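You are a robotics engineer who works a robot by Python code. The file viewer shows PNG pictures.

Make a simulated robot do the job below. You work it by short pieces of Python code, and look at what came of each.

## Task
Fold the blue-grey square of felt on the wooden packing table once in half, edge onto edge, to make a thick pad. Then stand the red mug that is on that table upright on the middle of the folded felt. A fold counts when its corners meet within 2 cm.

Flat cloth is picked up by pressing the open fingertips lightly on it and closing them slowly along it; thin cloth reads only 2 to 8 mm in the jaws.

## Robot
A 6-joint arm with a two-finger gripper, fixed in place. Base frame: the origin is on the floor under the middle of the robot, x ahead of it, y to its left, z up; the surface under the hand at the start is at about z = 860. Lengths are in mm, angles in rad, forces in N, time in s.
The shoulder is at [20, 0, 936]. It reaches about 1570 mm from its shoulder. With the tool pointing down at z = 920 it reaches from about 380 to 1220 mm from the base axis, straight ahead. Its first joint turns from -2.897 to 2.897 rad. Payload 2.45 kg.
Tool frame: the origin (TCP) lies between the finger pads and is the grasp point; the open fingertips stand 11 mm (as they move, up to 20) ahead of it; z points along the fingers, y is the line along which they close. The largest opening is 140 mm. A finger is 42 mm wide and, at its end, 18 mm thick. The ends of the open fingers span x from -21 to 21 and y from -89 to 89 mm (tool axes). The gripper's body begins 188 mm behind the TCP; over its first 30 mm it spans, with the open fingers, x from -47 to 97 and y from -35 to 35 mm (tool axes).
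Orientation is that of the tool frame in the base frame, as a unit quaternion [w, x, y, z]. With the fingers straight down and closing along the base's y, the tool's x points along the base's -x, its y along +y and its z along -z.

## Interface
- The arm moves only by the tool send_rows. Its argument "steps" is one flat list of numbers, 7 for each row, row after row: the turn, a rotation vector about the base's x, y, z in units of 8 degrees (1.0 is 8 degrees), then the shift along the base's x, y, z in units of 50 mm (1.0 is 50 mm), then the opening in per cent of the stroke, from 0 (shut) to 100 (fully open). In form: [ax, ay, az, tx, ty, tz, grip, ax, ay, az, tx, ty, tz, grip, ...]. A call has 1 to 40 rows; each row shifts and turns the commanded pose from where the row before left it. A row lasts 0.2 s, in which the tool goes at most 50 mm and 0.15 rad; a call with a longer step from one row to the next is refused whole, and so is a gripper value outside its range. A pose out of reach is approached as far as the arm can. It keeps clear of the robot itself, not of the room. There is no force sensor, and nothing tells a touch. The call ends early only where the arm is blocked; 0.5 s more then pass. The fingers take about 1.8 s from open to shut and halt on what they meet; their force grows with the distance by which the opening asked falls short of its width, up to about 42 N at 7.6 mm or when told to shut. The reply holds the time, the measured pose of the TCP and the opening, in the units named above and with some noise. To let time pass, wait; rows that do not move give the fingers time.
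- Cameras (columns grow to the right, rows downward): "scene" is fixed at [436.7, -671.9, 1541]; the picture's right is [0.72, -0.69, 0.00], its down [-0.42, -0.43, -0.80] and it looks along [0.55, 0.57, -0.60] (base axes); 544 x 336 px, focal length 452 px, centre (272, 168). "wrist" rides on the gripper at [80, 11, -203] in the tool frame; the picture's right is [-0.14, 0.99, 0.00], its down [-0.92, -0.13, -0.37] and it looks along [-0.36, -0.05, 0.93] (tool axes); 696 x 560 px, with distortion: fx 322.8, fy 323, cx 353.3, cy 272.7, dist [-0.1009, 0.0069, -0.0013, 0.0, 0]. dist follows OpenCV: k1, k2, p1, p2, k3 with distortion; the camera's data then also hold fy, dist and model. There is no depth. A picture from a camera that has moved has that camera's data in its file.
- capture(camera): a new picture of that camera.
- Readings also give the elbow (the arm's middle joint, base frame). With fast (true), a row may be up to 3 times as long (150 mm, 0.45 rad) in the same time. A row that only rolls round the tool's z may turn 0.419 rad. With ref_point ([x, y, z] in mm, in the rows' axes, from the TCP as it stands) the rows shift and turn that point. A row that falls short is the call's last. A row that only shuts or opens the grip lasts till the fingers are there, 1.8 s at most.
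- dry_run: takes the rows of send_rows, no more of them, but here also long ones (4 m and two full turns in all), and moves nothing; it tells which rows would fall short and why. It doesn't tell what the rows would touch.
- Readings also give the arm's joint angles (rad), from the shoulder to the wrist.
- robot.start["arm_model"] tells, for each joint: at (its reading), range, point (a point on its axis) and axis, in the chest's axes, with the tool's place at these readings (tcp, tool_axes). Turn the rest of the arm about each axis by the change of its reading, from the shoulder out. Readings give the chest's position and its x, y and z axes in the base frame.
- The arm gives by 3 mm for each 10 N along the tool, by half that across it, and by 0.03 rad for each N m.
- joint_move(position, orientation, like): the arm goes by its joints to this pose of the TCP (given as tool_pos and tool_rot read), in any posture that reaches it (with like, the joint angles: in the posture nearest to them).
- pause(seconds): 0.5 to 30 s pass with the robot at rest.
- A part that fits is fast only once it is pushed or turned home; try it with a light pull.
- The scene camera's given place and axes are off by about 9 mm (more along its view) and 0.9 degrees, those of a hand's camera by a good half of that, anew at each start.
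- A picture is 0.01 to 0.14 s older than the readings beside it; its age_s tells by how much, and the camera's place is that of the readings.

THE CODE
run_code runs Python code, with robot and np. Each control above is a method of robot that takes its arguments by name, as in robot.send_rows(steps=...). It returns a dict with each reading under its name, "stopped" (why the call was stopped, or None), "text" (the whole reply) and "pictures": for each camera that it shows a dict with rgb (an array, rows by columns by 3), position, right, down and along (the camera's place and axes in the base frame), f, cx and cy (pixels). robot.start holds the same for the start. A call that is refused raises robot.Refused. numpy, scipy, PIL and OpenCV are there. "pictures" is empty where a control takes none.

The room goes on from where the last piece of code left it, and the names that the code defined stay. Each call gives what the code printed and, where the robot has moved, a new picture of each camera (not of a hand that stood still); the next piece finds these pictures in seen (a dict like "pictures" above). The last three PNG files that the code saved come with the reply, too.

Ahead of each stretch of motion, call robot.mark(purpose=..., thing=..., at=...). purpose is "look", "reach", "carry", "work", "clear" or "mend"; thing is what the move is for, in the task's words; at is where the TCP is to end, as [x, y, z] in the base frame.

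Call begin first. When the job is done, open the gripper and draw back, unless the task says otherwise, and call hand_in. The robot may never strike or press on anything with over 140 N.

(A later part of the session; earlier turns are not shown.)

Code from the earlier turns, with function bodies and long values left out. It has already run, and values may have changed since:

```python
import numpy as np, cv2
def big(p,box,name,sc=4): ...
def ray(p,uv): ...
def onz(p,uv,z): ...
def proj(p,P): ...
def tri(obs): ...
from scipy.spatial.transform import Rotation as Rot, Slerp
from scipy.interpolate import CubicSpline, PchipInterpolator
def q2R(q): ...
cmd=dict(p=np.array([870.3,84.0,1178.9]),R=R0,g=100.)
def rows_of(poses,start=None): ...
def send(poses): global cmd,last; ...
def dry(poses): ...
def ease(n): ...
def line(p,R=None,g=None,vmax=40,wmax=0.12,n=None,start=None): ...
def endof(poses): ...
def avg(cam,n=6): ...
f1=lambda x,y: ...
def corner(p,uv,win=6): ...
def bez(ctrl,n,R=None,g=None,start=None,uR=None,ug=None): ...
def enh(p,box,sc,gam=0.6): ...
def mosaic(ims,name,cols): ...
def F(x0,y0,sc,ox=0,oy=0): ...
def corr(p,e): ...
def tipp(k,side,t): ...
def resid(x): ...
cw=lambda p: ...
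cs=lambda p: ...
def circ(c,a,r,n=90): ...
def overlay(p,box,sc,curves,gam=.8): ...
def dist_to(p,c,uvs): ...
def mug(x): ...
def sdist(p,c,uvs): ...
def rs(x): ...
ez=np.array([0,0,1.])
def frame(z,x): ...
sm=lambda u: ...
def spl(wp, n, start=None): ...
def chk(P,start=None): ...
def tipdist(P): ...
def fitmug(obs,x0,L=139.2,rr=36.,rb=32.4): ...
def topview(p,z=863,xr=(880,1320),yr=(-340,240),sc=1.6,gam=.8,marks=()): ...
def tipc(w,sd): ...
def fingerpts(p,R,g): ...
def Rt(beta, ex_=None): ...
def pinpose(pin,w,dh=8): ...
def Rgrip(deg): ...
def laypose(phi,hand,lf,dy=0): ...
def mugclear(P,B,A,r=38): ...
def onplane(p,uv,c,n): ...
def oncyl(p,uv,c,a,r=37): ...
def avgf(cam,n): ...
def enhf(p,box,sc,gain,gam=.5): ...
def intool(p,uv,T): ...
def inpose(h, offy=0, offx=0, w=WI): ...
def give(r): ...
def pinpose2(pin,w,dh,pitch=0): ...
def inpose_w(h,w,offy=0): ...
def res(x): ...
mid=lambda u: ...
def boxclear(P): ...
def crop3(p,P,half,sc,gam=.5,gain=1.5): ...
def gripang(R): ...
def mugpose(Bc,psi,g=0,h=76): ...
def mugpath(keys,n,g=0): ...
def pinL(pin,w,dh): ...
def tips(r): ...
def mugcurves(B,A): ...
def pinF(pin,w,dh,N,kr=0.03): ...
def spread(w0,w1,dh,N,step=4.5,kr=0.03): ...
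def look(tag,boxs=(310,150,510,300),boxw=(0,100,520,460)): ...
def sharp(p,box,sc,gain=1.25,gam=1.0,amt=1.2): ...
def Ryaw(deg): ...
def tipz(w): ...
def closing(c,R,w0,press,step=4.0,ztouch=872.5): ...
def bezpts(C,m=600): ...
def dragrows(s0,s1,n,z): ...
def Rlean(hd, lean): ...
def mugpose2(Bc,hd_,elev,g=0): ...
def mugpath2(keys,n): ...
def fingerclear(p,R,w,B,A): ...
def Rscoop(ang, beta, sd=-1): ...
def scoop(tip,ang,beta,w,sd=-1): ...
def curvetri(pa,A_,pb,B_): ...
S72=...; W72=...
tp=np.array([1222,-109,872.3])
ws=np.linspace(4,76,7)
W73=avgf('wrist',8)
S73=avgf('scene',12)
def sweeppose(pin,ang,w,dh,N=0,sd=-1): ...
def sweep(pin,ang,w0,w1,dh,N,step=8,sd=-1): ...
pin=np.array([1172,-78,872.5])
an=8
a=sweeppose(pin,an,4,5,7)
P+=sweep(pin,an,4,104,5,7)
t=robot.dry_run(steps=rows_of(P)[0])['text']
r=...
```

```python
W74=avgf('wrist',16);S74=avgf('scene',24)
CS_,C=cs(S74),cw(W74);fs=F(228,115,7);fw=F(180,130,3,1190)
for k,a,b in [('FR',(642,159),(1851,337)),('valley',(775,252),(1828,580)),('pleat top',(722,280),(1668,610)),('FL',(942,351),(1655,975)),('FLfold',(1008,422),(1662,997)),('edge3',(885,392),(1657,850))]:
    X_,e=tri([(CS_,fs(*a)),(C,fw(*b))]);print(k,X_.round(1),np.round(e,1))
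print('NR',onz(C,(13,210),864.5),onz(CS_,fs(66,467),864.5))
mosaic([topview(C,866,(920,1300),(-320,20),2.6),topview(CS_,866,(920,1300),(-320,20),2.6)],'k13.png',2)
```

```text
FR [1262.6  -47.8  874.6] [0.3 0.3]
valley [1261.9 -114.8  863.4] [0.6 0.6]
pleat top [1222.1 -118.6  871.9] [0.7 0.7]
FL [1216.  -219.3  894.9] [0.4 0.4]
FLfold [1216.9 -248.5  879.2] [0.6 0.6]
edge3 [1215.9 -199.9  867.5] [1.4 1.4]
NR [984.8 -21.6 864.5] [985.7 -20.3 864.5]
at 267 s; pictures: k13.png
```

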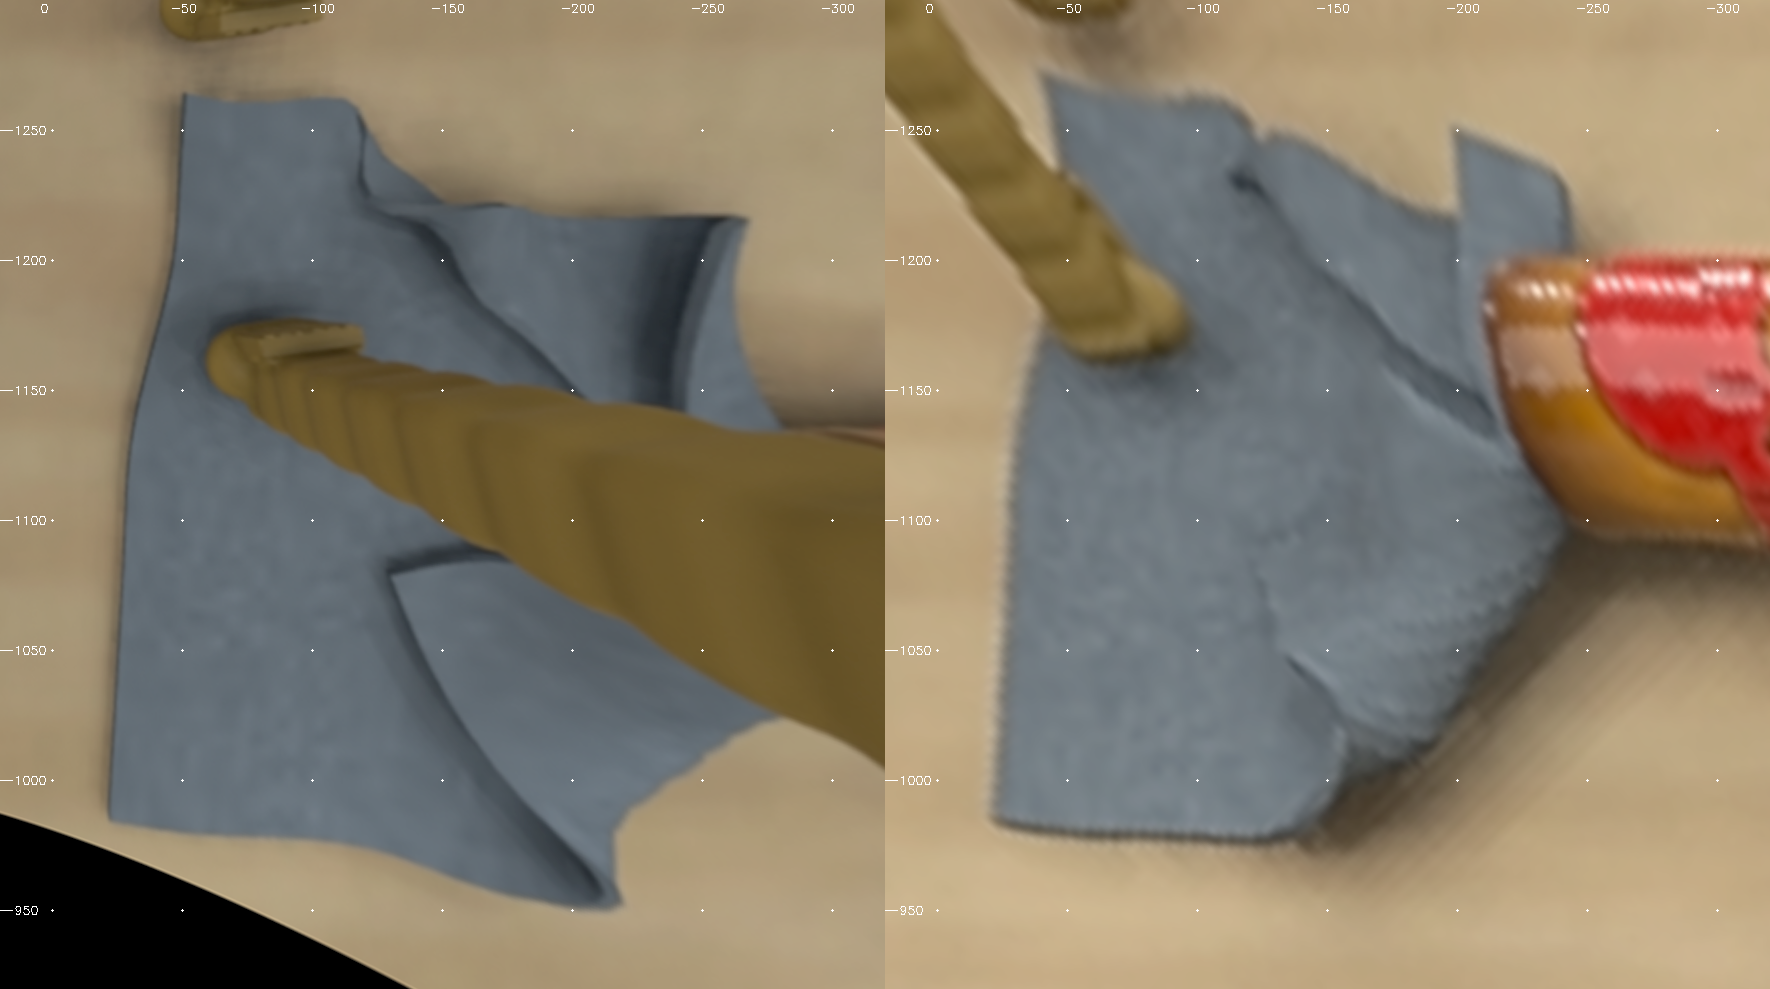

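```python
pin=np.array([1164,-130,872.3]);an=-55
a=sweeppose(pin,an,54,0,9)
Rm=Slerp([0,1],Rot.concatenate([cmd['R'],a[1]]))
P=spl([(.28,cmd['p']+[-10,-12,40],Rm(.15),62),(.68,a[0]+[2,6,44],Rm(.9),54/1.4),(1,*a)],14)
P=[(p,R,g if k<7 else 54/1.4) for k,(p,R,g) in enumerate(P)]
P+=sweep(pin,an,54,108,0,9,step=7)
Bm=np.array([1105,-252,897.]);Am=np.array([-0.05,-1,0.])
chk(P);print(mugclear(P,Bm,Am).round())
t=robot.dry_run(steps=rows_of(P)[0])['text'];print(t)
if 'every row is in reach' in t:
    robot.mark(purpose='mend',thing='felt',at=[float(v) for v in P[-1][0]])
    r=send(P);print(tips(r),give(r))
    W75=avgf('wrist',8);S75=avgf('scene',16)
    mosaic([sharp(S75,(228,115,398,230),7,1.5,amt=.6),sharp(W75,(100,100,560,520),2,2.0,amt=.4)],'k14.png',2)
```

```text
rows 23 max mm 19.6 max rad 0.193
[157. 156. 156. 154. 150. 141. 124.  99.  82.  77.  73.  70.  68.  68.
  67.  67.  67.  67.  68.  69.  71.  73.  74.]
every row is in reach
Traceback (most recent call last):
  File "code143", line 13, in <module>
    r=send(P);print(tips(r),give(r))
  File "code3", line 18, in send
    r=robot.send_rows(steps=st); cmd=c; last=r
Refused: row 6 steps farther than a row can; nothing moved
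at 267 s; pictures: scene, wrist
```

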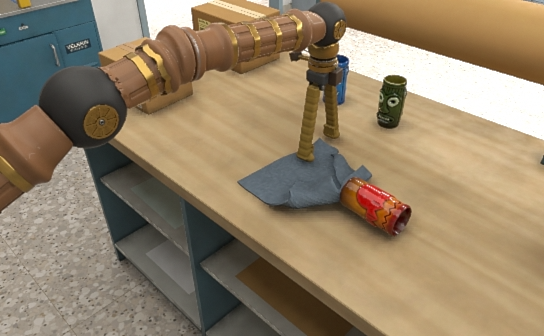

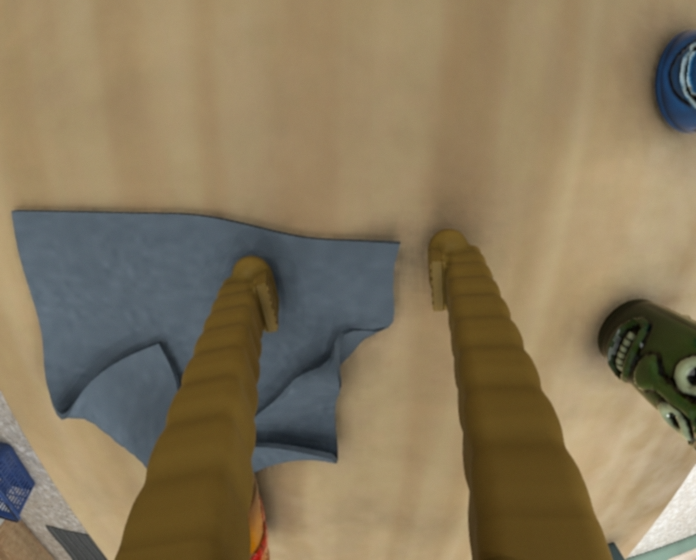

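View /workdir/runs/start0/k14.png

```text
The path /workdir/runs/start0/k14.png does not exist. Please provide a valid path.
```

```python
P=spl([(.28,cmd['p']+[-10,-12,40],Rm(.24),62),(.68,a[0]+[2,6,44],Rm(.86),54/1.4),(1,*a)],15)
P=[(p,R,g if k<7 else 54/1.4) for k,(p,R,g) in enumerate(P)]
P+=sweep(pin,an,54,108,0,9,step=7)
chk(P)
r=send(P);print(tips(r),give(r))
W75=avgf('wrist',8);S75=avgf('scene',16)
mosaic([sharp(S75,(228,115,398,230),7,1.5,amt=.6),sharp(W75,(100,100,560,520),2,2.0,amt=.4)],'k14.png',2)
```

```text
rows 24 max mm 17.9 max rad 0.137
t 273.0 pos [1197.8, -183.6, 879.5] cmd [1200.7 -182.4  875.9] rot err deg [ 0.3  0.1 -0.2] w 108.7 stopped None
(array([1234.5, -236.4,  873.4]), array([1161.1, -130.8,  873.1])) 3.5805965505585418
at 273 s; pictures: scene, wrist
```

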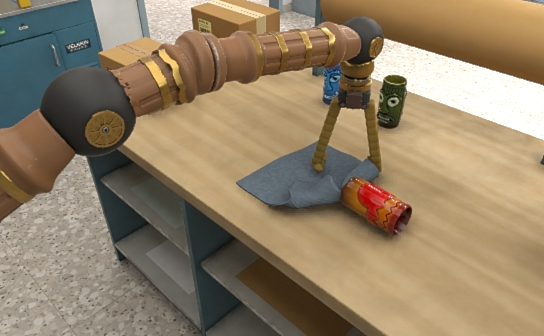

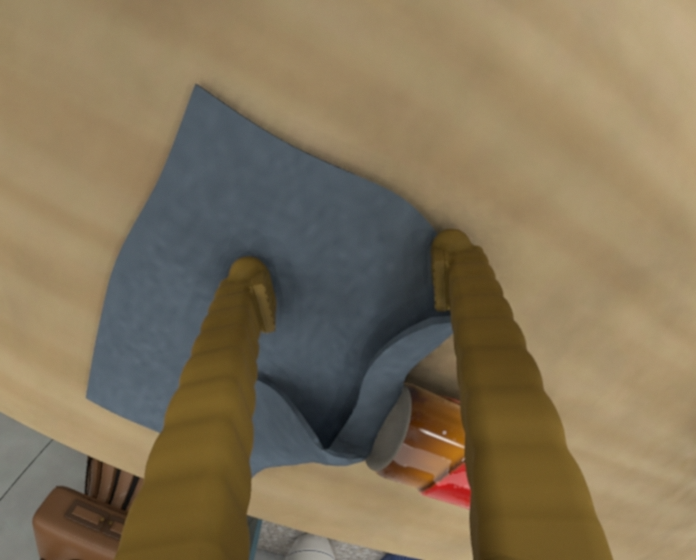

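View /workdir/runs/start0/k14.png

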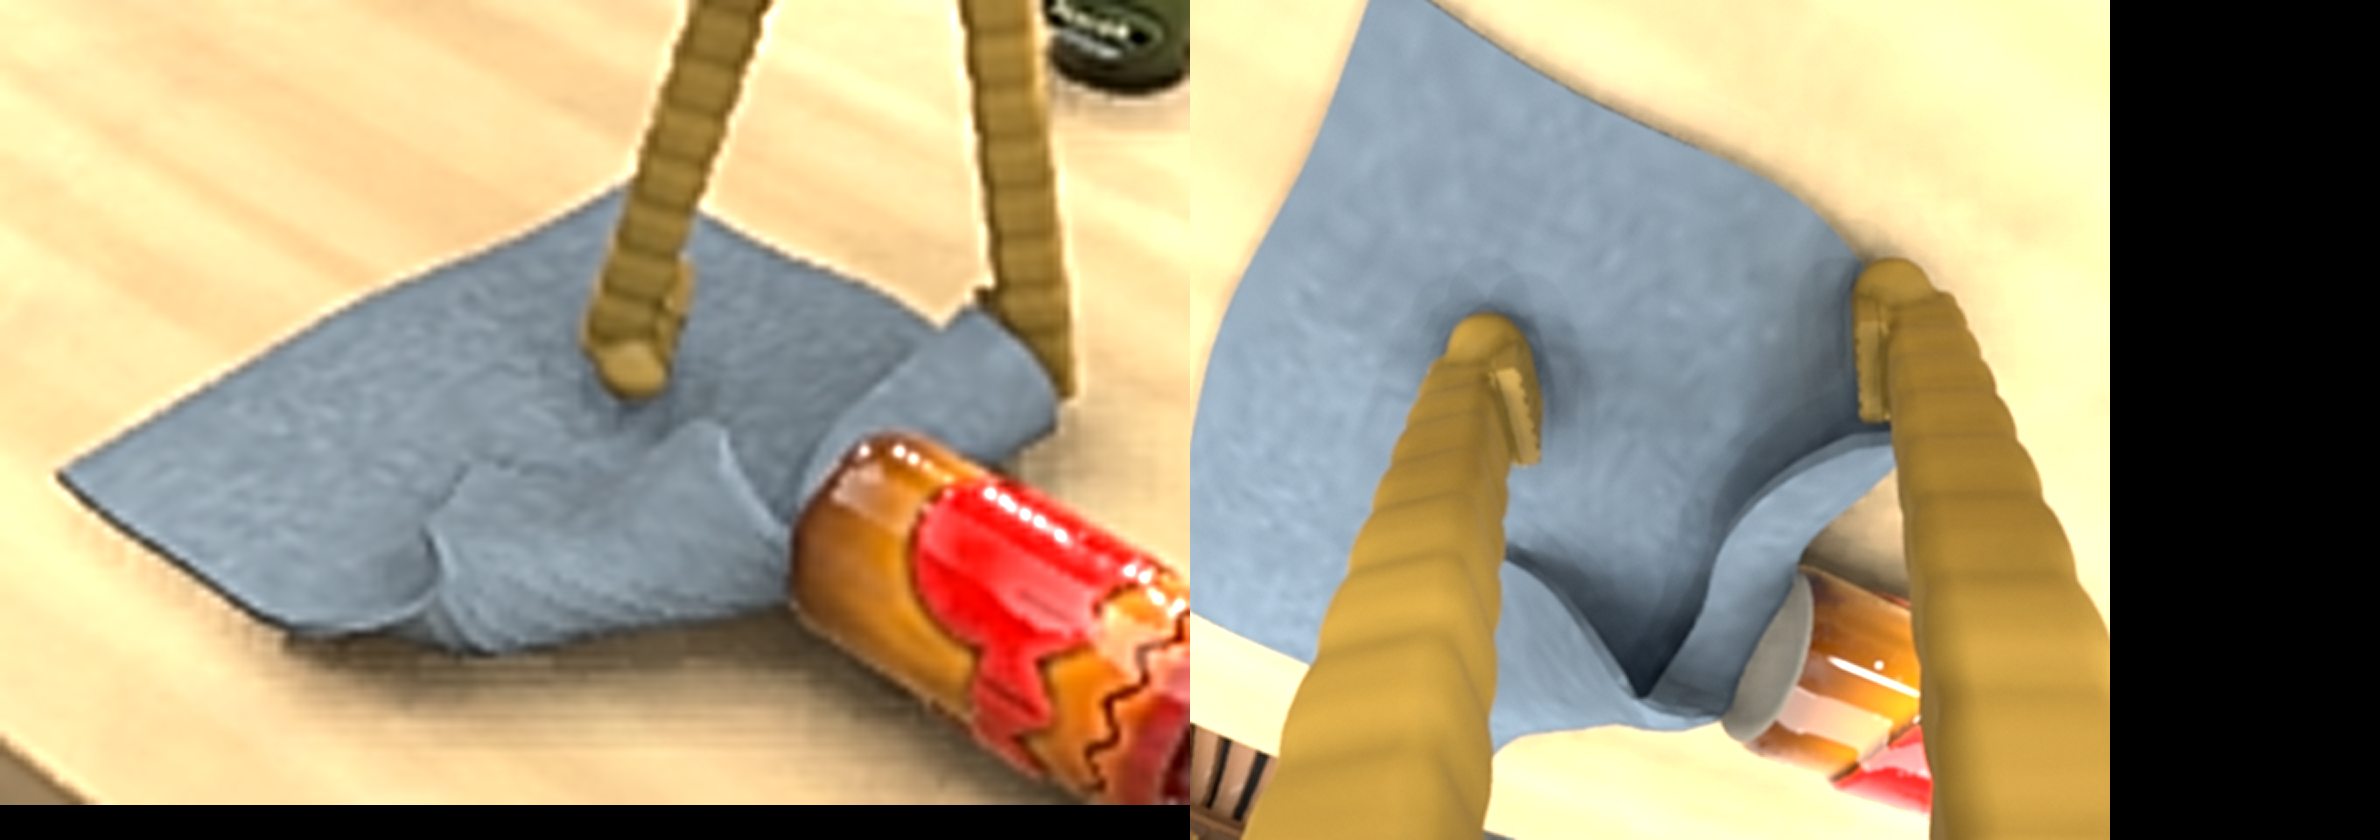

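```python
CS_,C=cs(S75),cw(W75)
mosaic([topview(C,866,(920,1300),(-320,20),2.6),topview(CS_,866,(920,1300),(-320,20),2.6)],'k15.png',2)
fs=F(228,115,7);fw=F(100,100,2,1190)
print('FR',onz(C,(196,85),866),'NR',onz(C,(87,398),864.5),onz(CS_,fs(58,475),864.5))
print('peak',tri([(CS_,fs(712,422)),(C,fw(1520,565))]))
print('V',tri([(CS_,fs(790,530)),(C,fw(1640,697))]))
# near flap from the two earlier wrist views and this scene view
C4=cw(W74);CS4=cs(S74)
print('NL',tri([(CS4,fs(478,460)),(C4,(161,343))]))
curvetri(C4,[(161,343),(140,351),(120,363),(100,378),(82,397),(70,410),(60,416),(52,405)],CS4,[fs(*x) for x in [(478,460),(460,492),(430,527),(436,565),(420,598),(370,625),(320,634),(280,622)]])
```

```text
FR [1262.8  -48.2  866. ] NR [975.6 -22.6 864.5] [980.8 -21.6 864.5]
peak (array([1121. , -175. ,  900.9]), [np.float64(15.461196132132748), np.float64(15.461196132132658)])
V (array([1085.7, -234.7,  906. ]), [np.float64(14.258347495072746), np.float64(14.258347495072815)])
NL (array([1083. , -125.9,  870.6]), [np.float64(1.5877250484320102), np.float64(1.5877250484321843)])
[1083.  -125.9  870.6] 1.6 0.0
[1067.3 -132.4  874.1] 0.1 0.6
[1050.8 -140.5  879. ] 0.0 1.3
[1036.1 -149.1  887.3] 0.1 1.6
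[1025.3 -158.6  899.1] 0.0 1.6
[1018.  -165.   907.1] 0.1 1.6
[1007.6 -170.5  908.6] 0.0 2.2
[ 985.1 -175.5  893.1] 0.2 4.5
at 273 s; pictures: k15.png
```

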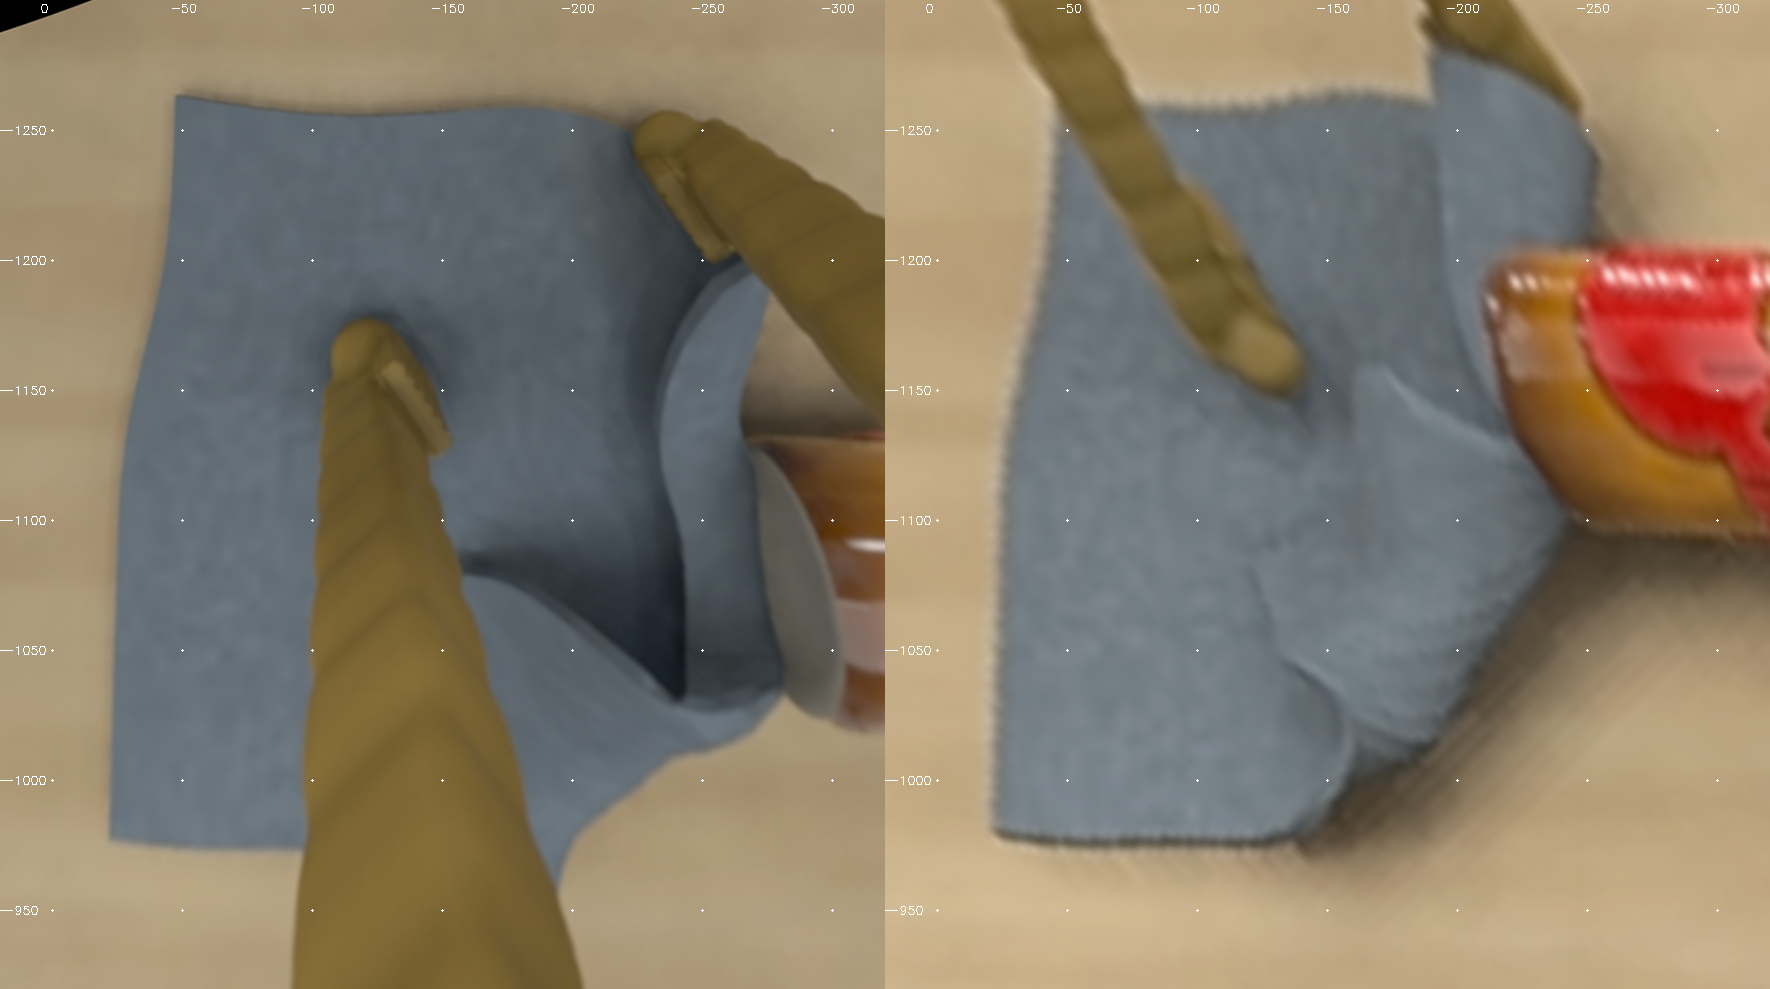

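```python
ang=-57;n=np.array([np.cos(np.radians(ang)),np.sin(np.radians(ang)),0])
E=np.array([1028,-157,883.])
a=scoop(E-40*n+[0,0,22],ang,46,44);b=scoop(E-24*n,ang,50,44);c_=scoop(E+20*n,ang,50,44)
Rm=Slerp([0,1],Rot.concatenate([cmd['R'],a[1]]))
P=spl([(.2,cmd['p']+[-6,6,50],Rm(.08),68),(.42,np.array([1090,-140,955.]),Rm(.65),40),(.62,*a),(.76,*b),(1,*c_)],24)
P=[(p,R,g if k<12 else 44/1.4) for k,(p,R,g) in enumerate(P)]
chk(P);print([(p+R.apply(tipc(g*1.4,-1))).round(0).tolist() for p,R,g in P[::2]])
t=robot.dry_run(steps=rows_of(P)[0])['text'];print(t)
if 'every row is in reach' in t:
    robot.mark(purpose='mend',thing='felt',at=[float(v) for v in c_[0]])
    r=send(P);print(tips(r),give(r))
    W76=avgf('wrist',8);S76=avgf('scene',12)
    mosaic([sharp(S76,(228,125,398,230),7,1.5,amt=.6),sharp(W76,(190,110,510,450),3,2.0,amt=.4)],'l1.png',2)
```

```text
rows 24 max mm 27.2 max rad 0.106
[[1164.0, -130.0, 873.0], [1163.0, -130.0, 896.0], [1162.0, -130.0, 915.0], [1137.0, -124.0, 923.0], [1094.0, -117.0, 927.0], [1059.0, -118.0, 925.0], [1023.0, -122.0, 916.0], [1006.0, -124.0, 904.0], [1011.0, -131.0, 888.0], [1018.0, -141.0, 883.0], [1028.0, -157.0, 883.0], [1037.0, -171.0, 883.0]]
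would fall short: row 12, 13, 14, 15, 17 (row 12: joint 6 at its end (1 is at the shoulder); short by 18.0 mm and 0.07 rad; another posture of the arm reaches the last pose)
at 273 s; pictures: scene, wrist
```

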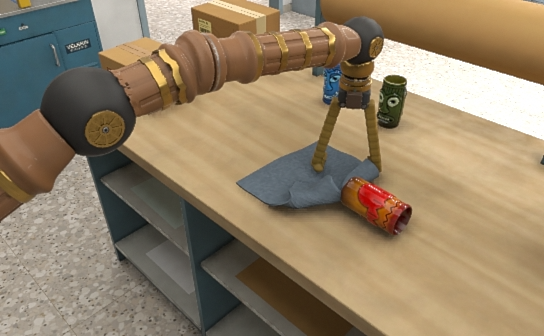

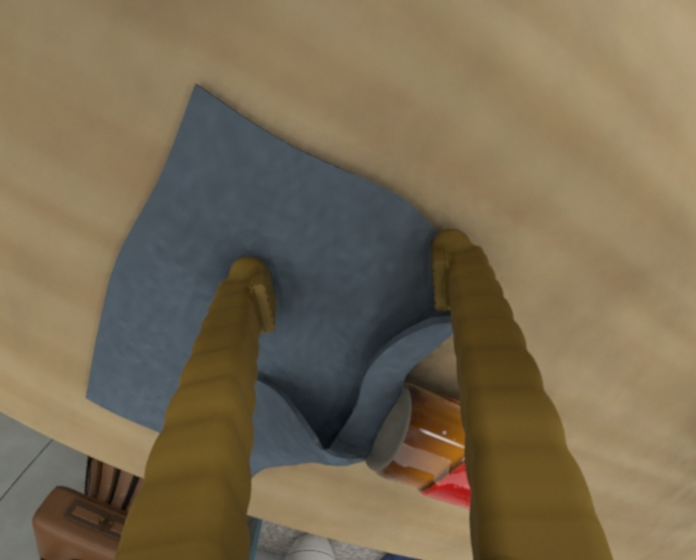

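View /workdir/runs/start0/l1.png

```text
The path /workdir/runs/start0/l1.png does not exist. Please provide a valid path.
```

```python
print(last["joints allow a turn about the tool's z of"],last['joint angles'])
def plan(ang,lean):
    n=np.array([np.cos(np.radians(ang)),np.sin(np.radians(ang)),0])
    a=scoop(E-40*n+[0,0,22],ang,lean-4,44);b=scoop(E-26*n,ang,lean,44);c_=scoop(E+20*n,ang,lean,44)
    Rm=Slerp([0,1],Rot.concatenate([cmd['R'],a[1]]))
    P=spl([(.2,cmd['p']+[-6,6,50],Rm(.08),68),(.42,np.array([1085,-150,958.]),Rm(.6),40),(.62,*a),(.76,*b),(1,*c_)],24)
    return [(p,R,g if k<12 else 44/1.4) for k,(p,R,g) in enumerate(P)]
for ang_,ln in [(-50,46),(-45,46),(-40,48)]:
    print(ang_,ln,robot.dry_run(steps=rows_of(plan(ang_,ln))[0])['text'][:160])
```

```text
[0.524, -5.236] [0.154, 1.08, 0.0, 0.623, -0.002, 1.436, 2.382]
-50 46 would fall short: row 13, 14, 15, 16, 18 (row 13: joint 6 at its end (1 is at the shoulder); short by 7.0 mm and 0.035 rad; another posture of the arm reaches t
-45 46 would fall short: row 14, 15, 16, 18 (row 14: joint 6 at its end (1 is at the shoulder); short by 14.0 mm and 0.052 rad; another posture of the arm reaches the 
-40 48 would fall short: row 14, 15, 16, 18 (row 14: joint 6 at its end (1 is at the shoulder); short by 15.0 mm and 0.07 rad; another posture of the arm reaches the l
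at 273 s; pictures: scene, wrist
```

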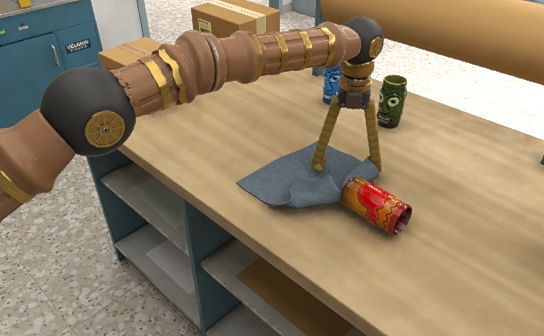

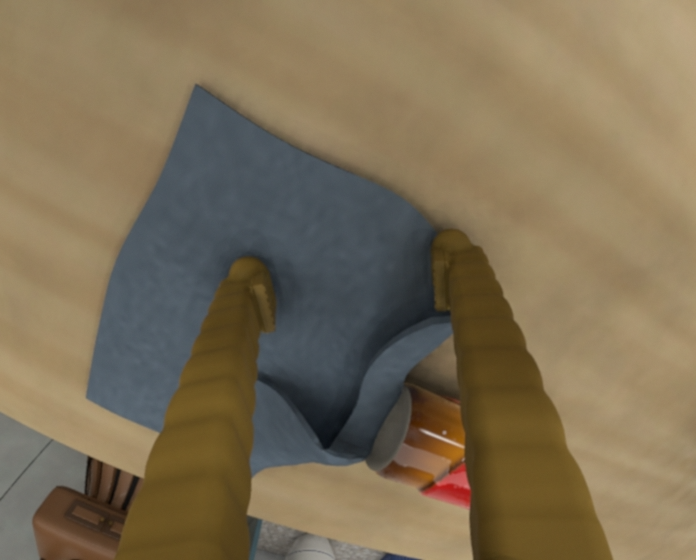

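```python
ang=-57;n=np.array([np.cos(np.radians(ang)),np.sin(np.radians(ang)),0]);ax=np.cross(n,ez)
def Rturn(u_yaw,lean): return Rot.from_rotvec(ax*np.radians(lean))*Rscoop(-55+178*u_yaw,0,-1)
print((Rturn(1,50)*Rscoop(ang,50,1).inv()).magnitude())
a=scoop(E-40*n+[0,0,22],ang,46,44,1);b=scoop(E-26*n,ang,50,44,1);c_=scoop(E+20*n,ang,50,44,1)
from scipy.interpolate import CubicHermiteSpline
def keyed(keys,n):
    K=np.array(keys,float);T=K[:,0];d=PchipInterpolator(T,K[:,1:]).derivative()(T);d[0]=0;d[-1]=0
    return CubicHermiteSpline(T,K[:,1:],d)(np.arange(1,n+1)/n)
p0=cmd['p']
Z=keyed([[0,*p0,0,0,77],[.14,*(p0+[-6,6,50]),.08,0,70],[.3,1140,-160,965,.32,6,50],[.5,1075,-140,966,.62,22,36],[.74,*a[0],.97,46,44/1.4],[.84,*b[0],1,50,44/1.4],[1,*c_[0],1,50,44/1.4]],35)
P=[(z[:3],Rturn(z[3],z[4]),z[5] if k<18 else 44/1.4) for k,z in enumerate(Z)]
chk(P);print([min((p+R.apply(tipc(g*1.4,s)))[2] for s in(-1,1)).round() for p,R,g in P])
t=robot.dry_run(steps=rows_of(P)[0])['text'];print(t)
ok=np.radians(np.linalg.norm(np.array(rows_of(P)[0]).reshape(-1,7)[:,:3],axis=1).max()*8)<.15
if 'every row is in reach' in t and ok:
    robot.mark(purpose='mend',thing='felt',at=[float(v) for v in c_[0]])
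    r=send(P);print(tips(r),give(r))
    W76=avgf('wrist',8);S76=avgf('scene',12)
    mosaic([sharp(S76,(228,125,398,230),7,1.5,amt=.6),sharp(W76,(190,110,510,450),3,2.0,amt=.4)],'l1.png',2)
```

```text
1.4033044459902308e-16
rows 35 max mm 14.6 max rad 0.169
[np.float64(874.0), np.float64(884.0), np.float64(896.0), np.float64(909.0), np.float64(919.0), np.float64(928.0), np.float64(936.0), np.float64(943.0), np.float64(949.0), np.float64(952.0), np.float64(953.0), np.float64(953.0), np.float64(954.0), np.float64(955.0), np.float64(955.0), np.float64(954.0), np.float64(952.0), np.float64(950.0), np.float64(947.0), np.float64(942.0), np.float64(936.0), np.float64(929.0), np.float64(922.0), np.float64(916.0), np.float64(910.0), np.float64(905.0), np.float64(897.0), np.float64(889.0), np.float64(884.0), np.float64(883.0), np.float64(883.0), np.float64(883.0), np.float64(883.0), np.float64(883.0), np.float64(883.0)]
every row is in reach
at 273 s; pictures: scene, wrist
```

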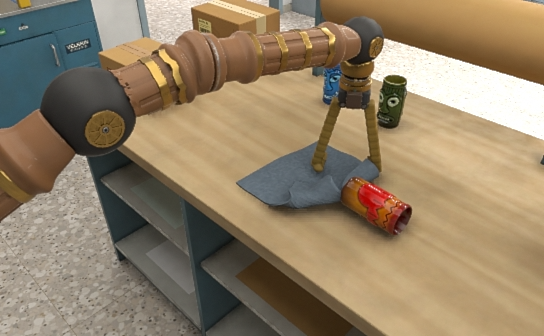

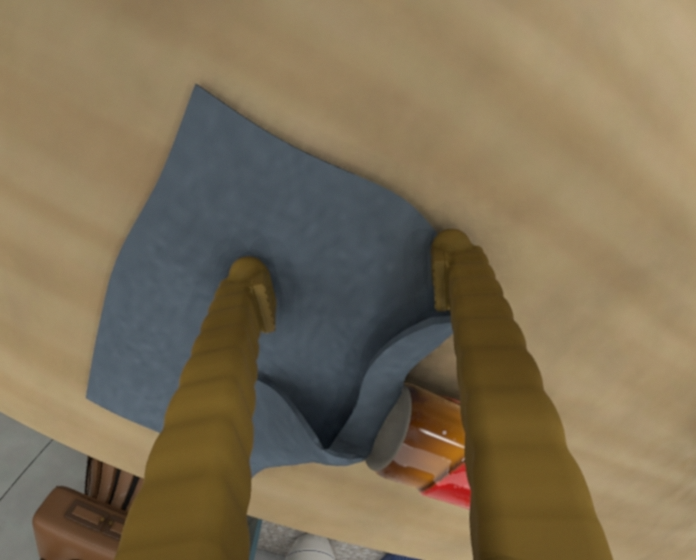

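```python
import inspect
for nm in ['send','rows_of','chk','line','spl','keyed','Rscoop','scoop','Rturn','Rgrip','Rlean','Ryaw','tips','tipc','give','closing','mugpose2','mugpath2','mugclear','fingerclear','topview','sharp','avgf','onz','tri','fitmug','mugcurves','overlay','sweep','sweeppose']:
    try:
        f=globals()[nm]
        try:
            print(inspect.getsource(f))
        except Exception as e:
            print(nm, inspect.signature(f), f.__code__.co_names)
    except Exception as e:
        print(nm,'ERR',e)
print(cmd)
print(np.round(Z,1))
```

```text
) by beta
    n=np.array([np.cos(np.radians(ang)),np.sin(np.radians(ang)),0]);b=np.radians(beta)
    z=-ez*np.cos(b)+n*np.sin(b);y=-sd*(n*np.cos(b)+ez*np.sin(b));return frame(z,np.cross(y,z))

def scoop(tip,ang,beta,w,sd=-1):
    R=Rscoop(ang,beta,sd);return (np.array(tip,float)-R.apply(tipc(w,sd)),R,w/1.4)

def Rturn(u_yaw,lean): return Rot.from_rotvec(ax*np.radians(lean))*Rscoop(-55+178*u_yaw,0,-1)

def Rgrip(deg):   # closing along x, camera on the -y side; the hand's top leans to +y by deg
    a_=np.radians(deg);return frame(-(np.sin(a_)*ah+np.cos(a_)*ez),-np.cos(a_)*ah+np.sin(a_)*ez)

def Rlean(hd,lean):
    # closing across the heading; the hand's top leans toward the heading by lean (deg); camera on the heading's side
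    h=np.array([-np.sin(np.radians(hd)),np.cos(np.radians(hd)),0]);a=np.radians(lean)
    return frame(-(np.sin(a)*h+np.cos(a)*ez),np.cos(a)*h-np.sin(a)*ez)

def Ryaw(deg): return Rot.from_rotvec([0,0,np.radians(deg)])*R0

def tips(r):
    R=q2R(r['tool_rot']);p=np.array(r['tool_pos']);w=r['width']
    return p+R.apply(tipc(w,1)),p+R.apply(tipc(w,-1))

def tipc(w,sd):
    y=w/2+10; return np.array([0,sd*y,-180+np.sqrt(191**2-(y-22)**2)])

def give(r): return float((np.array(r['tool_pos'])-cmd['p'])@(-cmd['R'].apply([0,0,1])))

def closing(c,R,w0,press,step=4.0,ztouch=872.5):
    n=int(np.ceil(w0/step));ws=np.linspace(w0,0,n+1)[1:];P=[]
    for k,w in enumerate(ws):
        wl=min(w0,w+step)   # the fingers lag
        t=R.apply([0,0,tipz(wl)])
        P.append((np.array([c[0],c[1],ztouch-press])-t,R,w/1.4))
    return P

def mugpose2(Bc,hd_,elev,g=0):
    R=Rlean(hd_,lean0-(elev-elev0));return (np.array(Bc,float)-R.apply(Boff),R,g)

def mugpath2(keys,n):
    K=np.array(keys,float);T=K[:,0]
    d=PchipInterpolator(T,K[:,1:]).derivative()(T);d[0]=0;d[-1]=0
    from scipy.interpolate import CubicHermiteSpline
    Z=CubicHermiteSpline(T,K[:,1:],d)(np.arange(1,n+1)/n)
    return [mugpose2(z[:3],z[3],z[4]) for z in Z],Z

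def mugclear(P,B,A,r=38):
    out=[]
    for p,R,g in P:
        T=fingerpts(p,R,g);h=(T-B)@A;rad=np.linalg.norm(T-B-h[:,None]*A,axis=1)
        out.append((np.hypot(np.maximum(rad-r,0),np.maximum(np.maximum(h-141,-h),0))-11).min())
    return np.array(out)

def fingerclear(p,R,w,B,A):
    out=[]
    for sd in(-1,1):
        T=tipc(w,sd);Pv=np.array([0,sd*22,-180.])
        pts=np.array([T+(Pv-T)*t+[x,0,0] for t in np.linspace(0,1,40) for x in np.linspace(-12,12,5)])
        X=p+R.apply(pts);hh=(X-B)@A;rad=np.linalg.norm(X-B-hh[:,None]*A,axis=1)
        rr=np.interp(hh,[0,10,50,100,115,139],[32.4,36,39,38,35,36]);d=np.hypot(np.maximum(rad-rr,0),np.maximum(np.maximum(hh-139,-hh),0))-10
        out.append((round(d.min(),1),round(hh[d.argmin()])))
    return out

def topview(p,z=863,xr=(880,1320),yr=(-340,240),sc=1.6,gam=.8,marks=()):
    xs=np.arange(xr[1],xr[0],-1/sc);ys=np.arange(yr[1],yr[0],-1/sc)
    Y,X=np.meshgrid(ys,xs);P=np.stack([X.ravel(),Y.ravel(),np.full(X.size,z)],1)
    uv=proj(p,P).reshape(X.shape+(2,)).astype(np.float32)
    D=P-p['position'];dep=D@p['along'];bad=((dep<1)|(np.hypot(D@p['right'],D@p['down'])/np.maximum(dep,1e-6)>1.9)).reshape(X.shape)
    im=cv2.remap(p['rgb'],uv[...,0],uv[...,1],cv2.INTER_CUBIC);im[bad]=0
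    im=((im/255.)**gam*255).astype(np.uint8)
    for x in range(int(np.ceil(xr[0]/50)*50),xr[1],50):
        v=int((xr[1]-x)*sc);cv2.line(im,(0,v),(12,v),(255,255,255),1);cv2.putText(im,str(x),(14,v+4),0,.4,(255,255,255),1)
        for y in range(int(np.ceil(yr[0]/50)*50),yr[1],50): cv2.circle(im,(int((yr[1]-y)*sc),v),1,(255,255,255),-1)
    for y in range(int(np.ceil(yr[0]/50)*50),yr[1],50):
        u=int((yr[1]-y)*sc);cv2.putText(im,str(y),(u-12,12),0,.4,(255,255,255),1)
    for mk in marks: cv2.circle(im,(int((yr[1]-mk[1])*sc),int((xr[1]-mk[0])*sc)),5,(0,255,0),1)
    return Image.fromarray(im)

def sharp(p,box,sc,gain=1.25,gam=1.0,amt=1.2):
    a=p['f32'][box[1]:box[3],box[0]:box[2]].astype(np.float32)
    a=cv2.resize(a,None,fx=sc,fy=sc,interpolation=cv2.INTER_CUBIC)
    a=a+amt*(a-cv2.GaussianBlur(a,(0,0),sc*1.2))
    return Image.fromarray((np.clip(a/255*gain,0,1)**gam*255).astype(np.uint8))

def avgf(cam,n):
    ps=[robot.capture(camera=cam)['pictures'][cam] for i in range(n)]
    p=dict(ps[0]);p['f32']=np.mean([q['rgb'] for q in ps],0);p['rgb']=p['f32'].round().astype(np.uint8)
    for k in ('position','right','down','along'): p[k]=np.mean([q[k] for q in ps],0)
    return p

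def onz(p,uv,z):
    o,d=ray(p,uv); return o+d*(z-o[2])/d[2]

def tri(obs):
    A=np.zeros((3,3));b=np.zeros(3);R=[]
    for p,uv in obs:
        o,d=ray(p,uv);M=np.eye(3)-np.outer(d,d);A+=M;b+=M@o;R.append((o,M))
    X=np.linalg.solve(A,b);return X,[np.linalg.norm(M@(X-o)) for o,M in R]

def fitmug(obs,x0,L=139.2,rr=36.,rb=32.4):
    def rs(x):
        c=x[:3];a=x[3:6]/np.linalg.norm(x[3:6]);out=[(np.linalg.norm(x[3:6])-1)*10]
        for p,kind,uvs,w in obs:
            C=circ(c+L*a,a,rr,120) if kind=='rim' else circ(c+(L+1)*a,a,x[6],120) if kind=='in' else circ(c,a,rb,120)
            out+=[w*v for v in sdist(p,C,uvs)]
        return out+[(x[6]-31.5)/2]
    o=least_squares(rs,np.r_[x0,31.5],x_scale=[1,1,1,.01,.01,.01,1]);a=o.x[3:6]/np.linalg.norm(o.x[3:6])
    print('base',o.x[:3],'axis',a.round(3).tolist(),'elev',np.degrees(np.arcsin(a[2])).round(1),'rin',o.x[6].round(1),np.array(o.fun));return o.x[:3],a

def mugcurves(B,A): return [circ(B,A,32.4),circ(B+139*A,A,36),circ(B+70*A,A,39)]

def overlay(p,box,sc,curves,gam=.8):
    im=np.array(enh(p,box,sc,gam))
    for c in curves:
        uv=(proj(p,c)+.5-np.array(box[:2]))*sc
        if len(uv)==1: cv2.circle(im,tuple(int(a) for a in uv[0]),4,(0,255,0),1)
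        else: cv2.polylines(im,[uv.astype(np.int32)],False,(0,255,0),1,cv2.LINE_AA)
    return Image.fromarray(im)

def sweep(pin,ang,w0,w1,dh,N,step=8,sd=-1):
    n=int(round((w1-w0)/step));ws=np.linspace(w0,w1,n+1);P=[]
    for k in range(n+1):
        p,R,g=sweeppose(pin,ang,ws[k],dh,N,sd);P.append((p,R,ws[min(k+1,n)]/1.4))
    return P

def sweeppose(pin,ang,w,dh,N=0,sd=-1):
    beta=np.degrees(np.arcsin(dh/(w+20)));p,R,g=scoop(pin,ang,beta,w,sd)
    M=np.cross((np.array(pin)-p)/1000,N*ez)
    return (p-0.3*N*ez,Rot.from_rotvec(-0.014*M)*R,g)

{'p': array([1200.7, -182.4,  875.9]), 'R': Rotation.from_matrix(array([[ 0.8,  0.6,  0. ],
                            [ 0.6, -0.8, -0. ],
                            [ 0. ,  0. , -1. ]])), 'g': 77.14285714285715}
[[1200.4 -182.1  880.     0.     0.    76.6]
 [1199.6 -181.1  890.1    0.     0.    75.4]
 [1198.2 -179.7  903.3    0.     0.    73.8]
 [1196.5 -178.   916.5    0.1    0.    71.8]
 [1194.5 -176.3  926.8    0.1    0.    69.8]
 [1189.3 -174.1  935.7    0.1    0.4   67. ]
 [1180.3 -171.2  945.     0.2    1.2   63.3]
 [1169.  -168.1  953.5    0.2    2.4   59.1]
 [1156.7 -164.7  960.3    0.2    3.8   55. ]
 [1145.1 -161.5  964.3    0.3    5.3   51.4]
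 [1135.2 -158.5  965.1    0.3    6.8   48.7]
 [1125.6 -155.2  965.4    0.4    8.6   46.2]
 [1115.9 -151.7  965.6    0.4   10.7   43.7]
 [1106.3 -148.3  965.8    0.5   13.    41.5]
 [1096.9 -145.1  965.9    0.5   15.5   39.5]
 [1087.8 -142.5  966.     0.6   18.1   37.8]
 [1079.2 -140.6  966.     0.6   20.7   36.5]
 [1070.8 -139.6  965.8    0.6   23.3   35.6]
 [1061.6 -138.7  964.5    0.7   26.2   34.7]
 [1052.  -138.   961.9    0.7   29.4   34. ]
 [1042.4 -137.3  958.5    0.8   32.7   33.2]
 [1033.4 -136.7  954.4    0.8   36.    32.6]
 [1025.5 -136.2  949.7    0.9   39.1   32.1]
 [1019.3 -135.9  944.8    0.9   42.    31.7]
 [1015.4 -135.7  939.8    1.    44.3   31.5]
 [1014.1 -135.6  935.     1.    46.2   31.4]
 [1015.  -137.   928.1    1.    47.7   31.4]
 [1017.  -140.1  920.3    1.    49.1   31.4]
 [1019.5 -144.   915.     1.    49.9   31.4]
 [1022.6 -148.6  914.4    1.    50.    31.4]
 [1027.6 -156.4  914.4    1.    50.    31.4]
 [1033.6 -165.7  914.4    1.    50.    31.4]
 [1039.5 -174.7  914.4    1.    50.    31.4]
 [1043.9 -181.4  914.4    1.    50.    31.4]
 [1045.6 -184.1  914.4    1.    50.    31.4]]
at 273 s; pictures: none, as the robot has not moved
```

```python
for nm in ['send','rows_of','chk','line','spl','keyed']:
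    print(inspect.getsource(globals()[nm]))
s=cs(avgf('scene',8));w=cw(avgf('wrist',4))
sharp(s,(180,60,440,260),4).save('a1.png')
enh(w,(0,0,696,560),1.4,.8).save('a2.png')
topview(s,865).save('a3.png')
```

```text
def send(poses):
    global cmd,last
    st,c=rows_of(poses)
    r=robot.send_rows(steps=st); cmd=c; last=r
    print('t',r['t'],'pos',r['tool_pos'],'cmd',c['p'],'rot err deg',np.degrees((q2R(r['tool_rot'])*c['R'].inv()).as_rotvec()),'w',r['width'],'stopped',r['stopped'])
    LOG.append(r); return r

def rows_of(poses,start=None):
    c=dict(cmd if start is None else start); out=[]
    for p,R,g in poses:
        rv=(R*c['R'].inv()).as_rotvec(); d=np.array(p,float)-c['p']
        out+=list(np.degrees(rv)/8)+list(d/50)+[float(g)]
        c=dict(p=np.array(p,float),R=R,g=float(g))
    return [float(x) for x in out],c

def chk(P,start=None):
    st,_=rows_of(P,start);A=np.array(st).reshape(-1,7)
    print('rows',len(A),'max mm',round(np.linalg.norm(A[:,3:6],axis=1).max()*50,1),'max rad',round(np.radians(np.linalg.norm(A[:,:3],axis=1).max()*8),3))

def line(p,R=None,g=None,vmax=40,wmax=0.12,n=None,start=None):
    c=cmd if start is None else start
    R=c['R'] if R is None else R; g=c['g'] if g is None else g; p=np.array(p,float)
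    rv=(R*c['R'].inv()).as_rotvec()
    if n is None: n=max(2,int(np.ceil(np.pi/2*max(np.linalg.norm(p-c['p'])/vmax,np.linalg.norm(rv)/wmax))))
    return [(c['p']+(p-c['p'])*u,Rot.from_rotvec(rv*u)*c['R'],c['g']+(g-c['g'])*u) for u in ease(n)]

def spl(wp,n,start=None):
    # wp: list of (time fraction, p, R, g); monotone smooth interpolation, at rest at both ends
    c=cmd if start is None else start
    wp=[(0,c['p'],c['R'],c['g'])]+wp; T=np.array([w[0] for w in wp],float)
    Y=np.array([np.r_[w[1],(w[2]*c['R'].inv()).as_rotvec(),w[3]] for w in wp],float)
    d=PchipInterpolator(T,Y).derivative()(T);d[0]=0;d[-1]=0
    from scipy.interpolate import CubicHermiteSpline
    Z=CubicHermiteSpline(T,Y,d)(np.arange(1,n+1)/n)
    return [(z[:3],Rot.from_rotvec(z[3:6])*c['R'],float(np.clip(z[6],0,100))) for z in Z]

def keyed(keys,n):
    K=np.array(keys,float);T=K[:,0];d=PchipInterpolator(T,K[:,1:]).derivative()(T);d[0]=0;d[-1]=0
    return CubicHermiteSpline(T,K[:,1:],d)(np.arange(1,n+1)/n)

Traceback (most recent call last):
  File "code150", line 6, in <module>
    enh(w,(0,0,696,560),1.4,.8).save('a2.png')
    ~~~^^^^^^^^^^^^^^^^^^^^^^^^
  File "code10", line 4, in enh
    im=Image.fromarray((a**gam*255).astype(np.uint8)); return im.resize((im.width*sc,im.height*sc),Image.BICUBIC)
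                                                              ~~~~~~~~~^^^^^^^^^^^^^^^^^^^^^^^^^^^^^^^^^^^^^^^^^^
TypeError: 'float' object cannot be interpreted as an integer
at 273 s; pictures: a1.png
```

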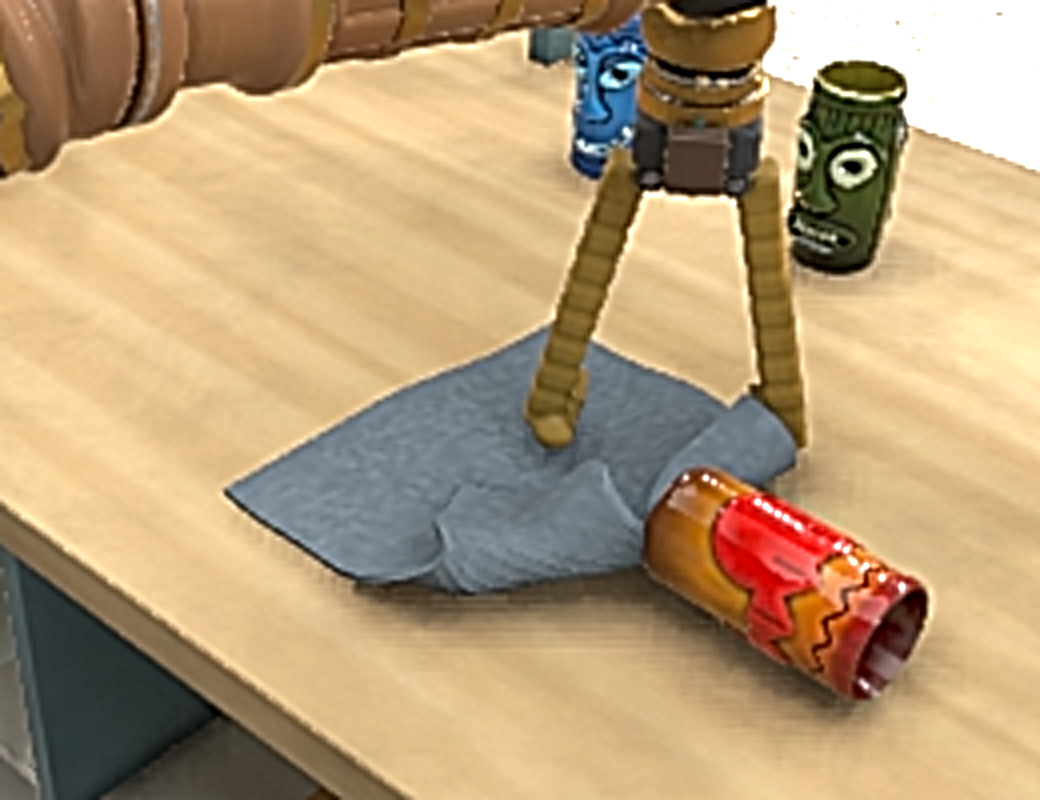

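```python
enh(w,(0,0,696,560),2,.8).save('a2.png')
topview(s,865).save('a3.png')
topview(w,865).save('a4.png')
print(ax, last['joints'] if 'joints' in last else last.keys())
```

```text
[-0.8 -0.5  0. ] dict_keys(['stopped', 'text', 't', 'tool_pos', 'tool_rot', 'width', 'joint angles', 'elbow', "joints allow a turn about the tool's z of", 'chest position', 'chest axes', 'pictures'])
at 273 s; pictures: a2.png, a3.png, a4.png
```

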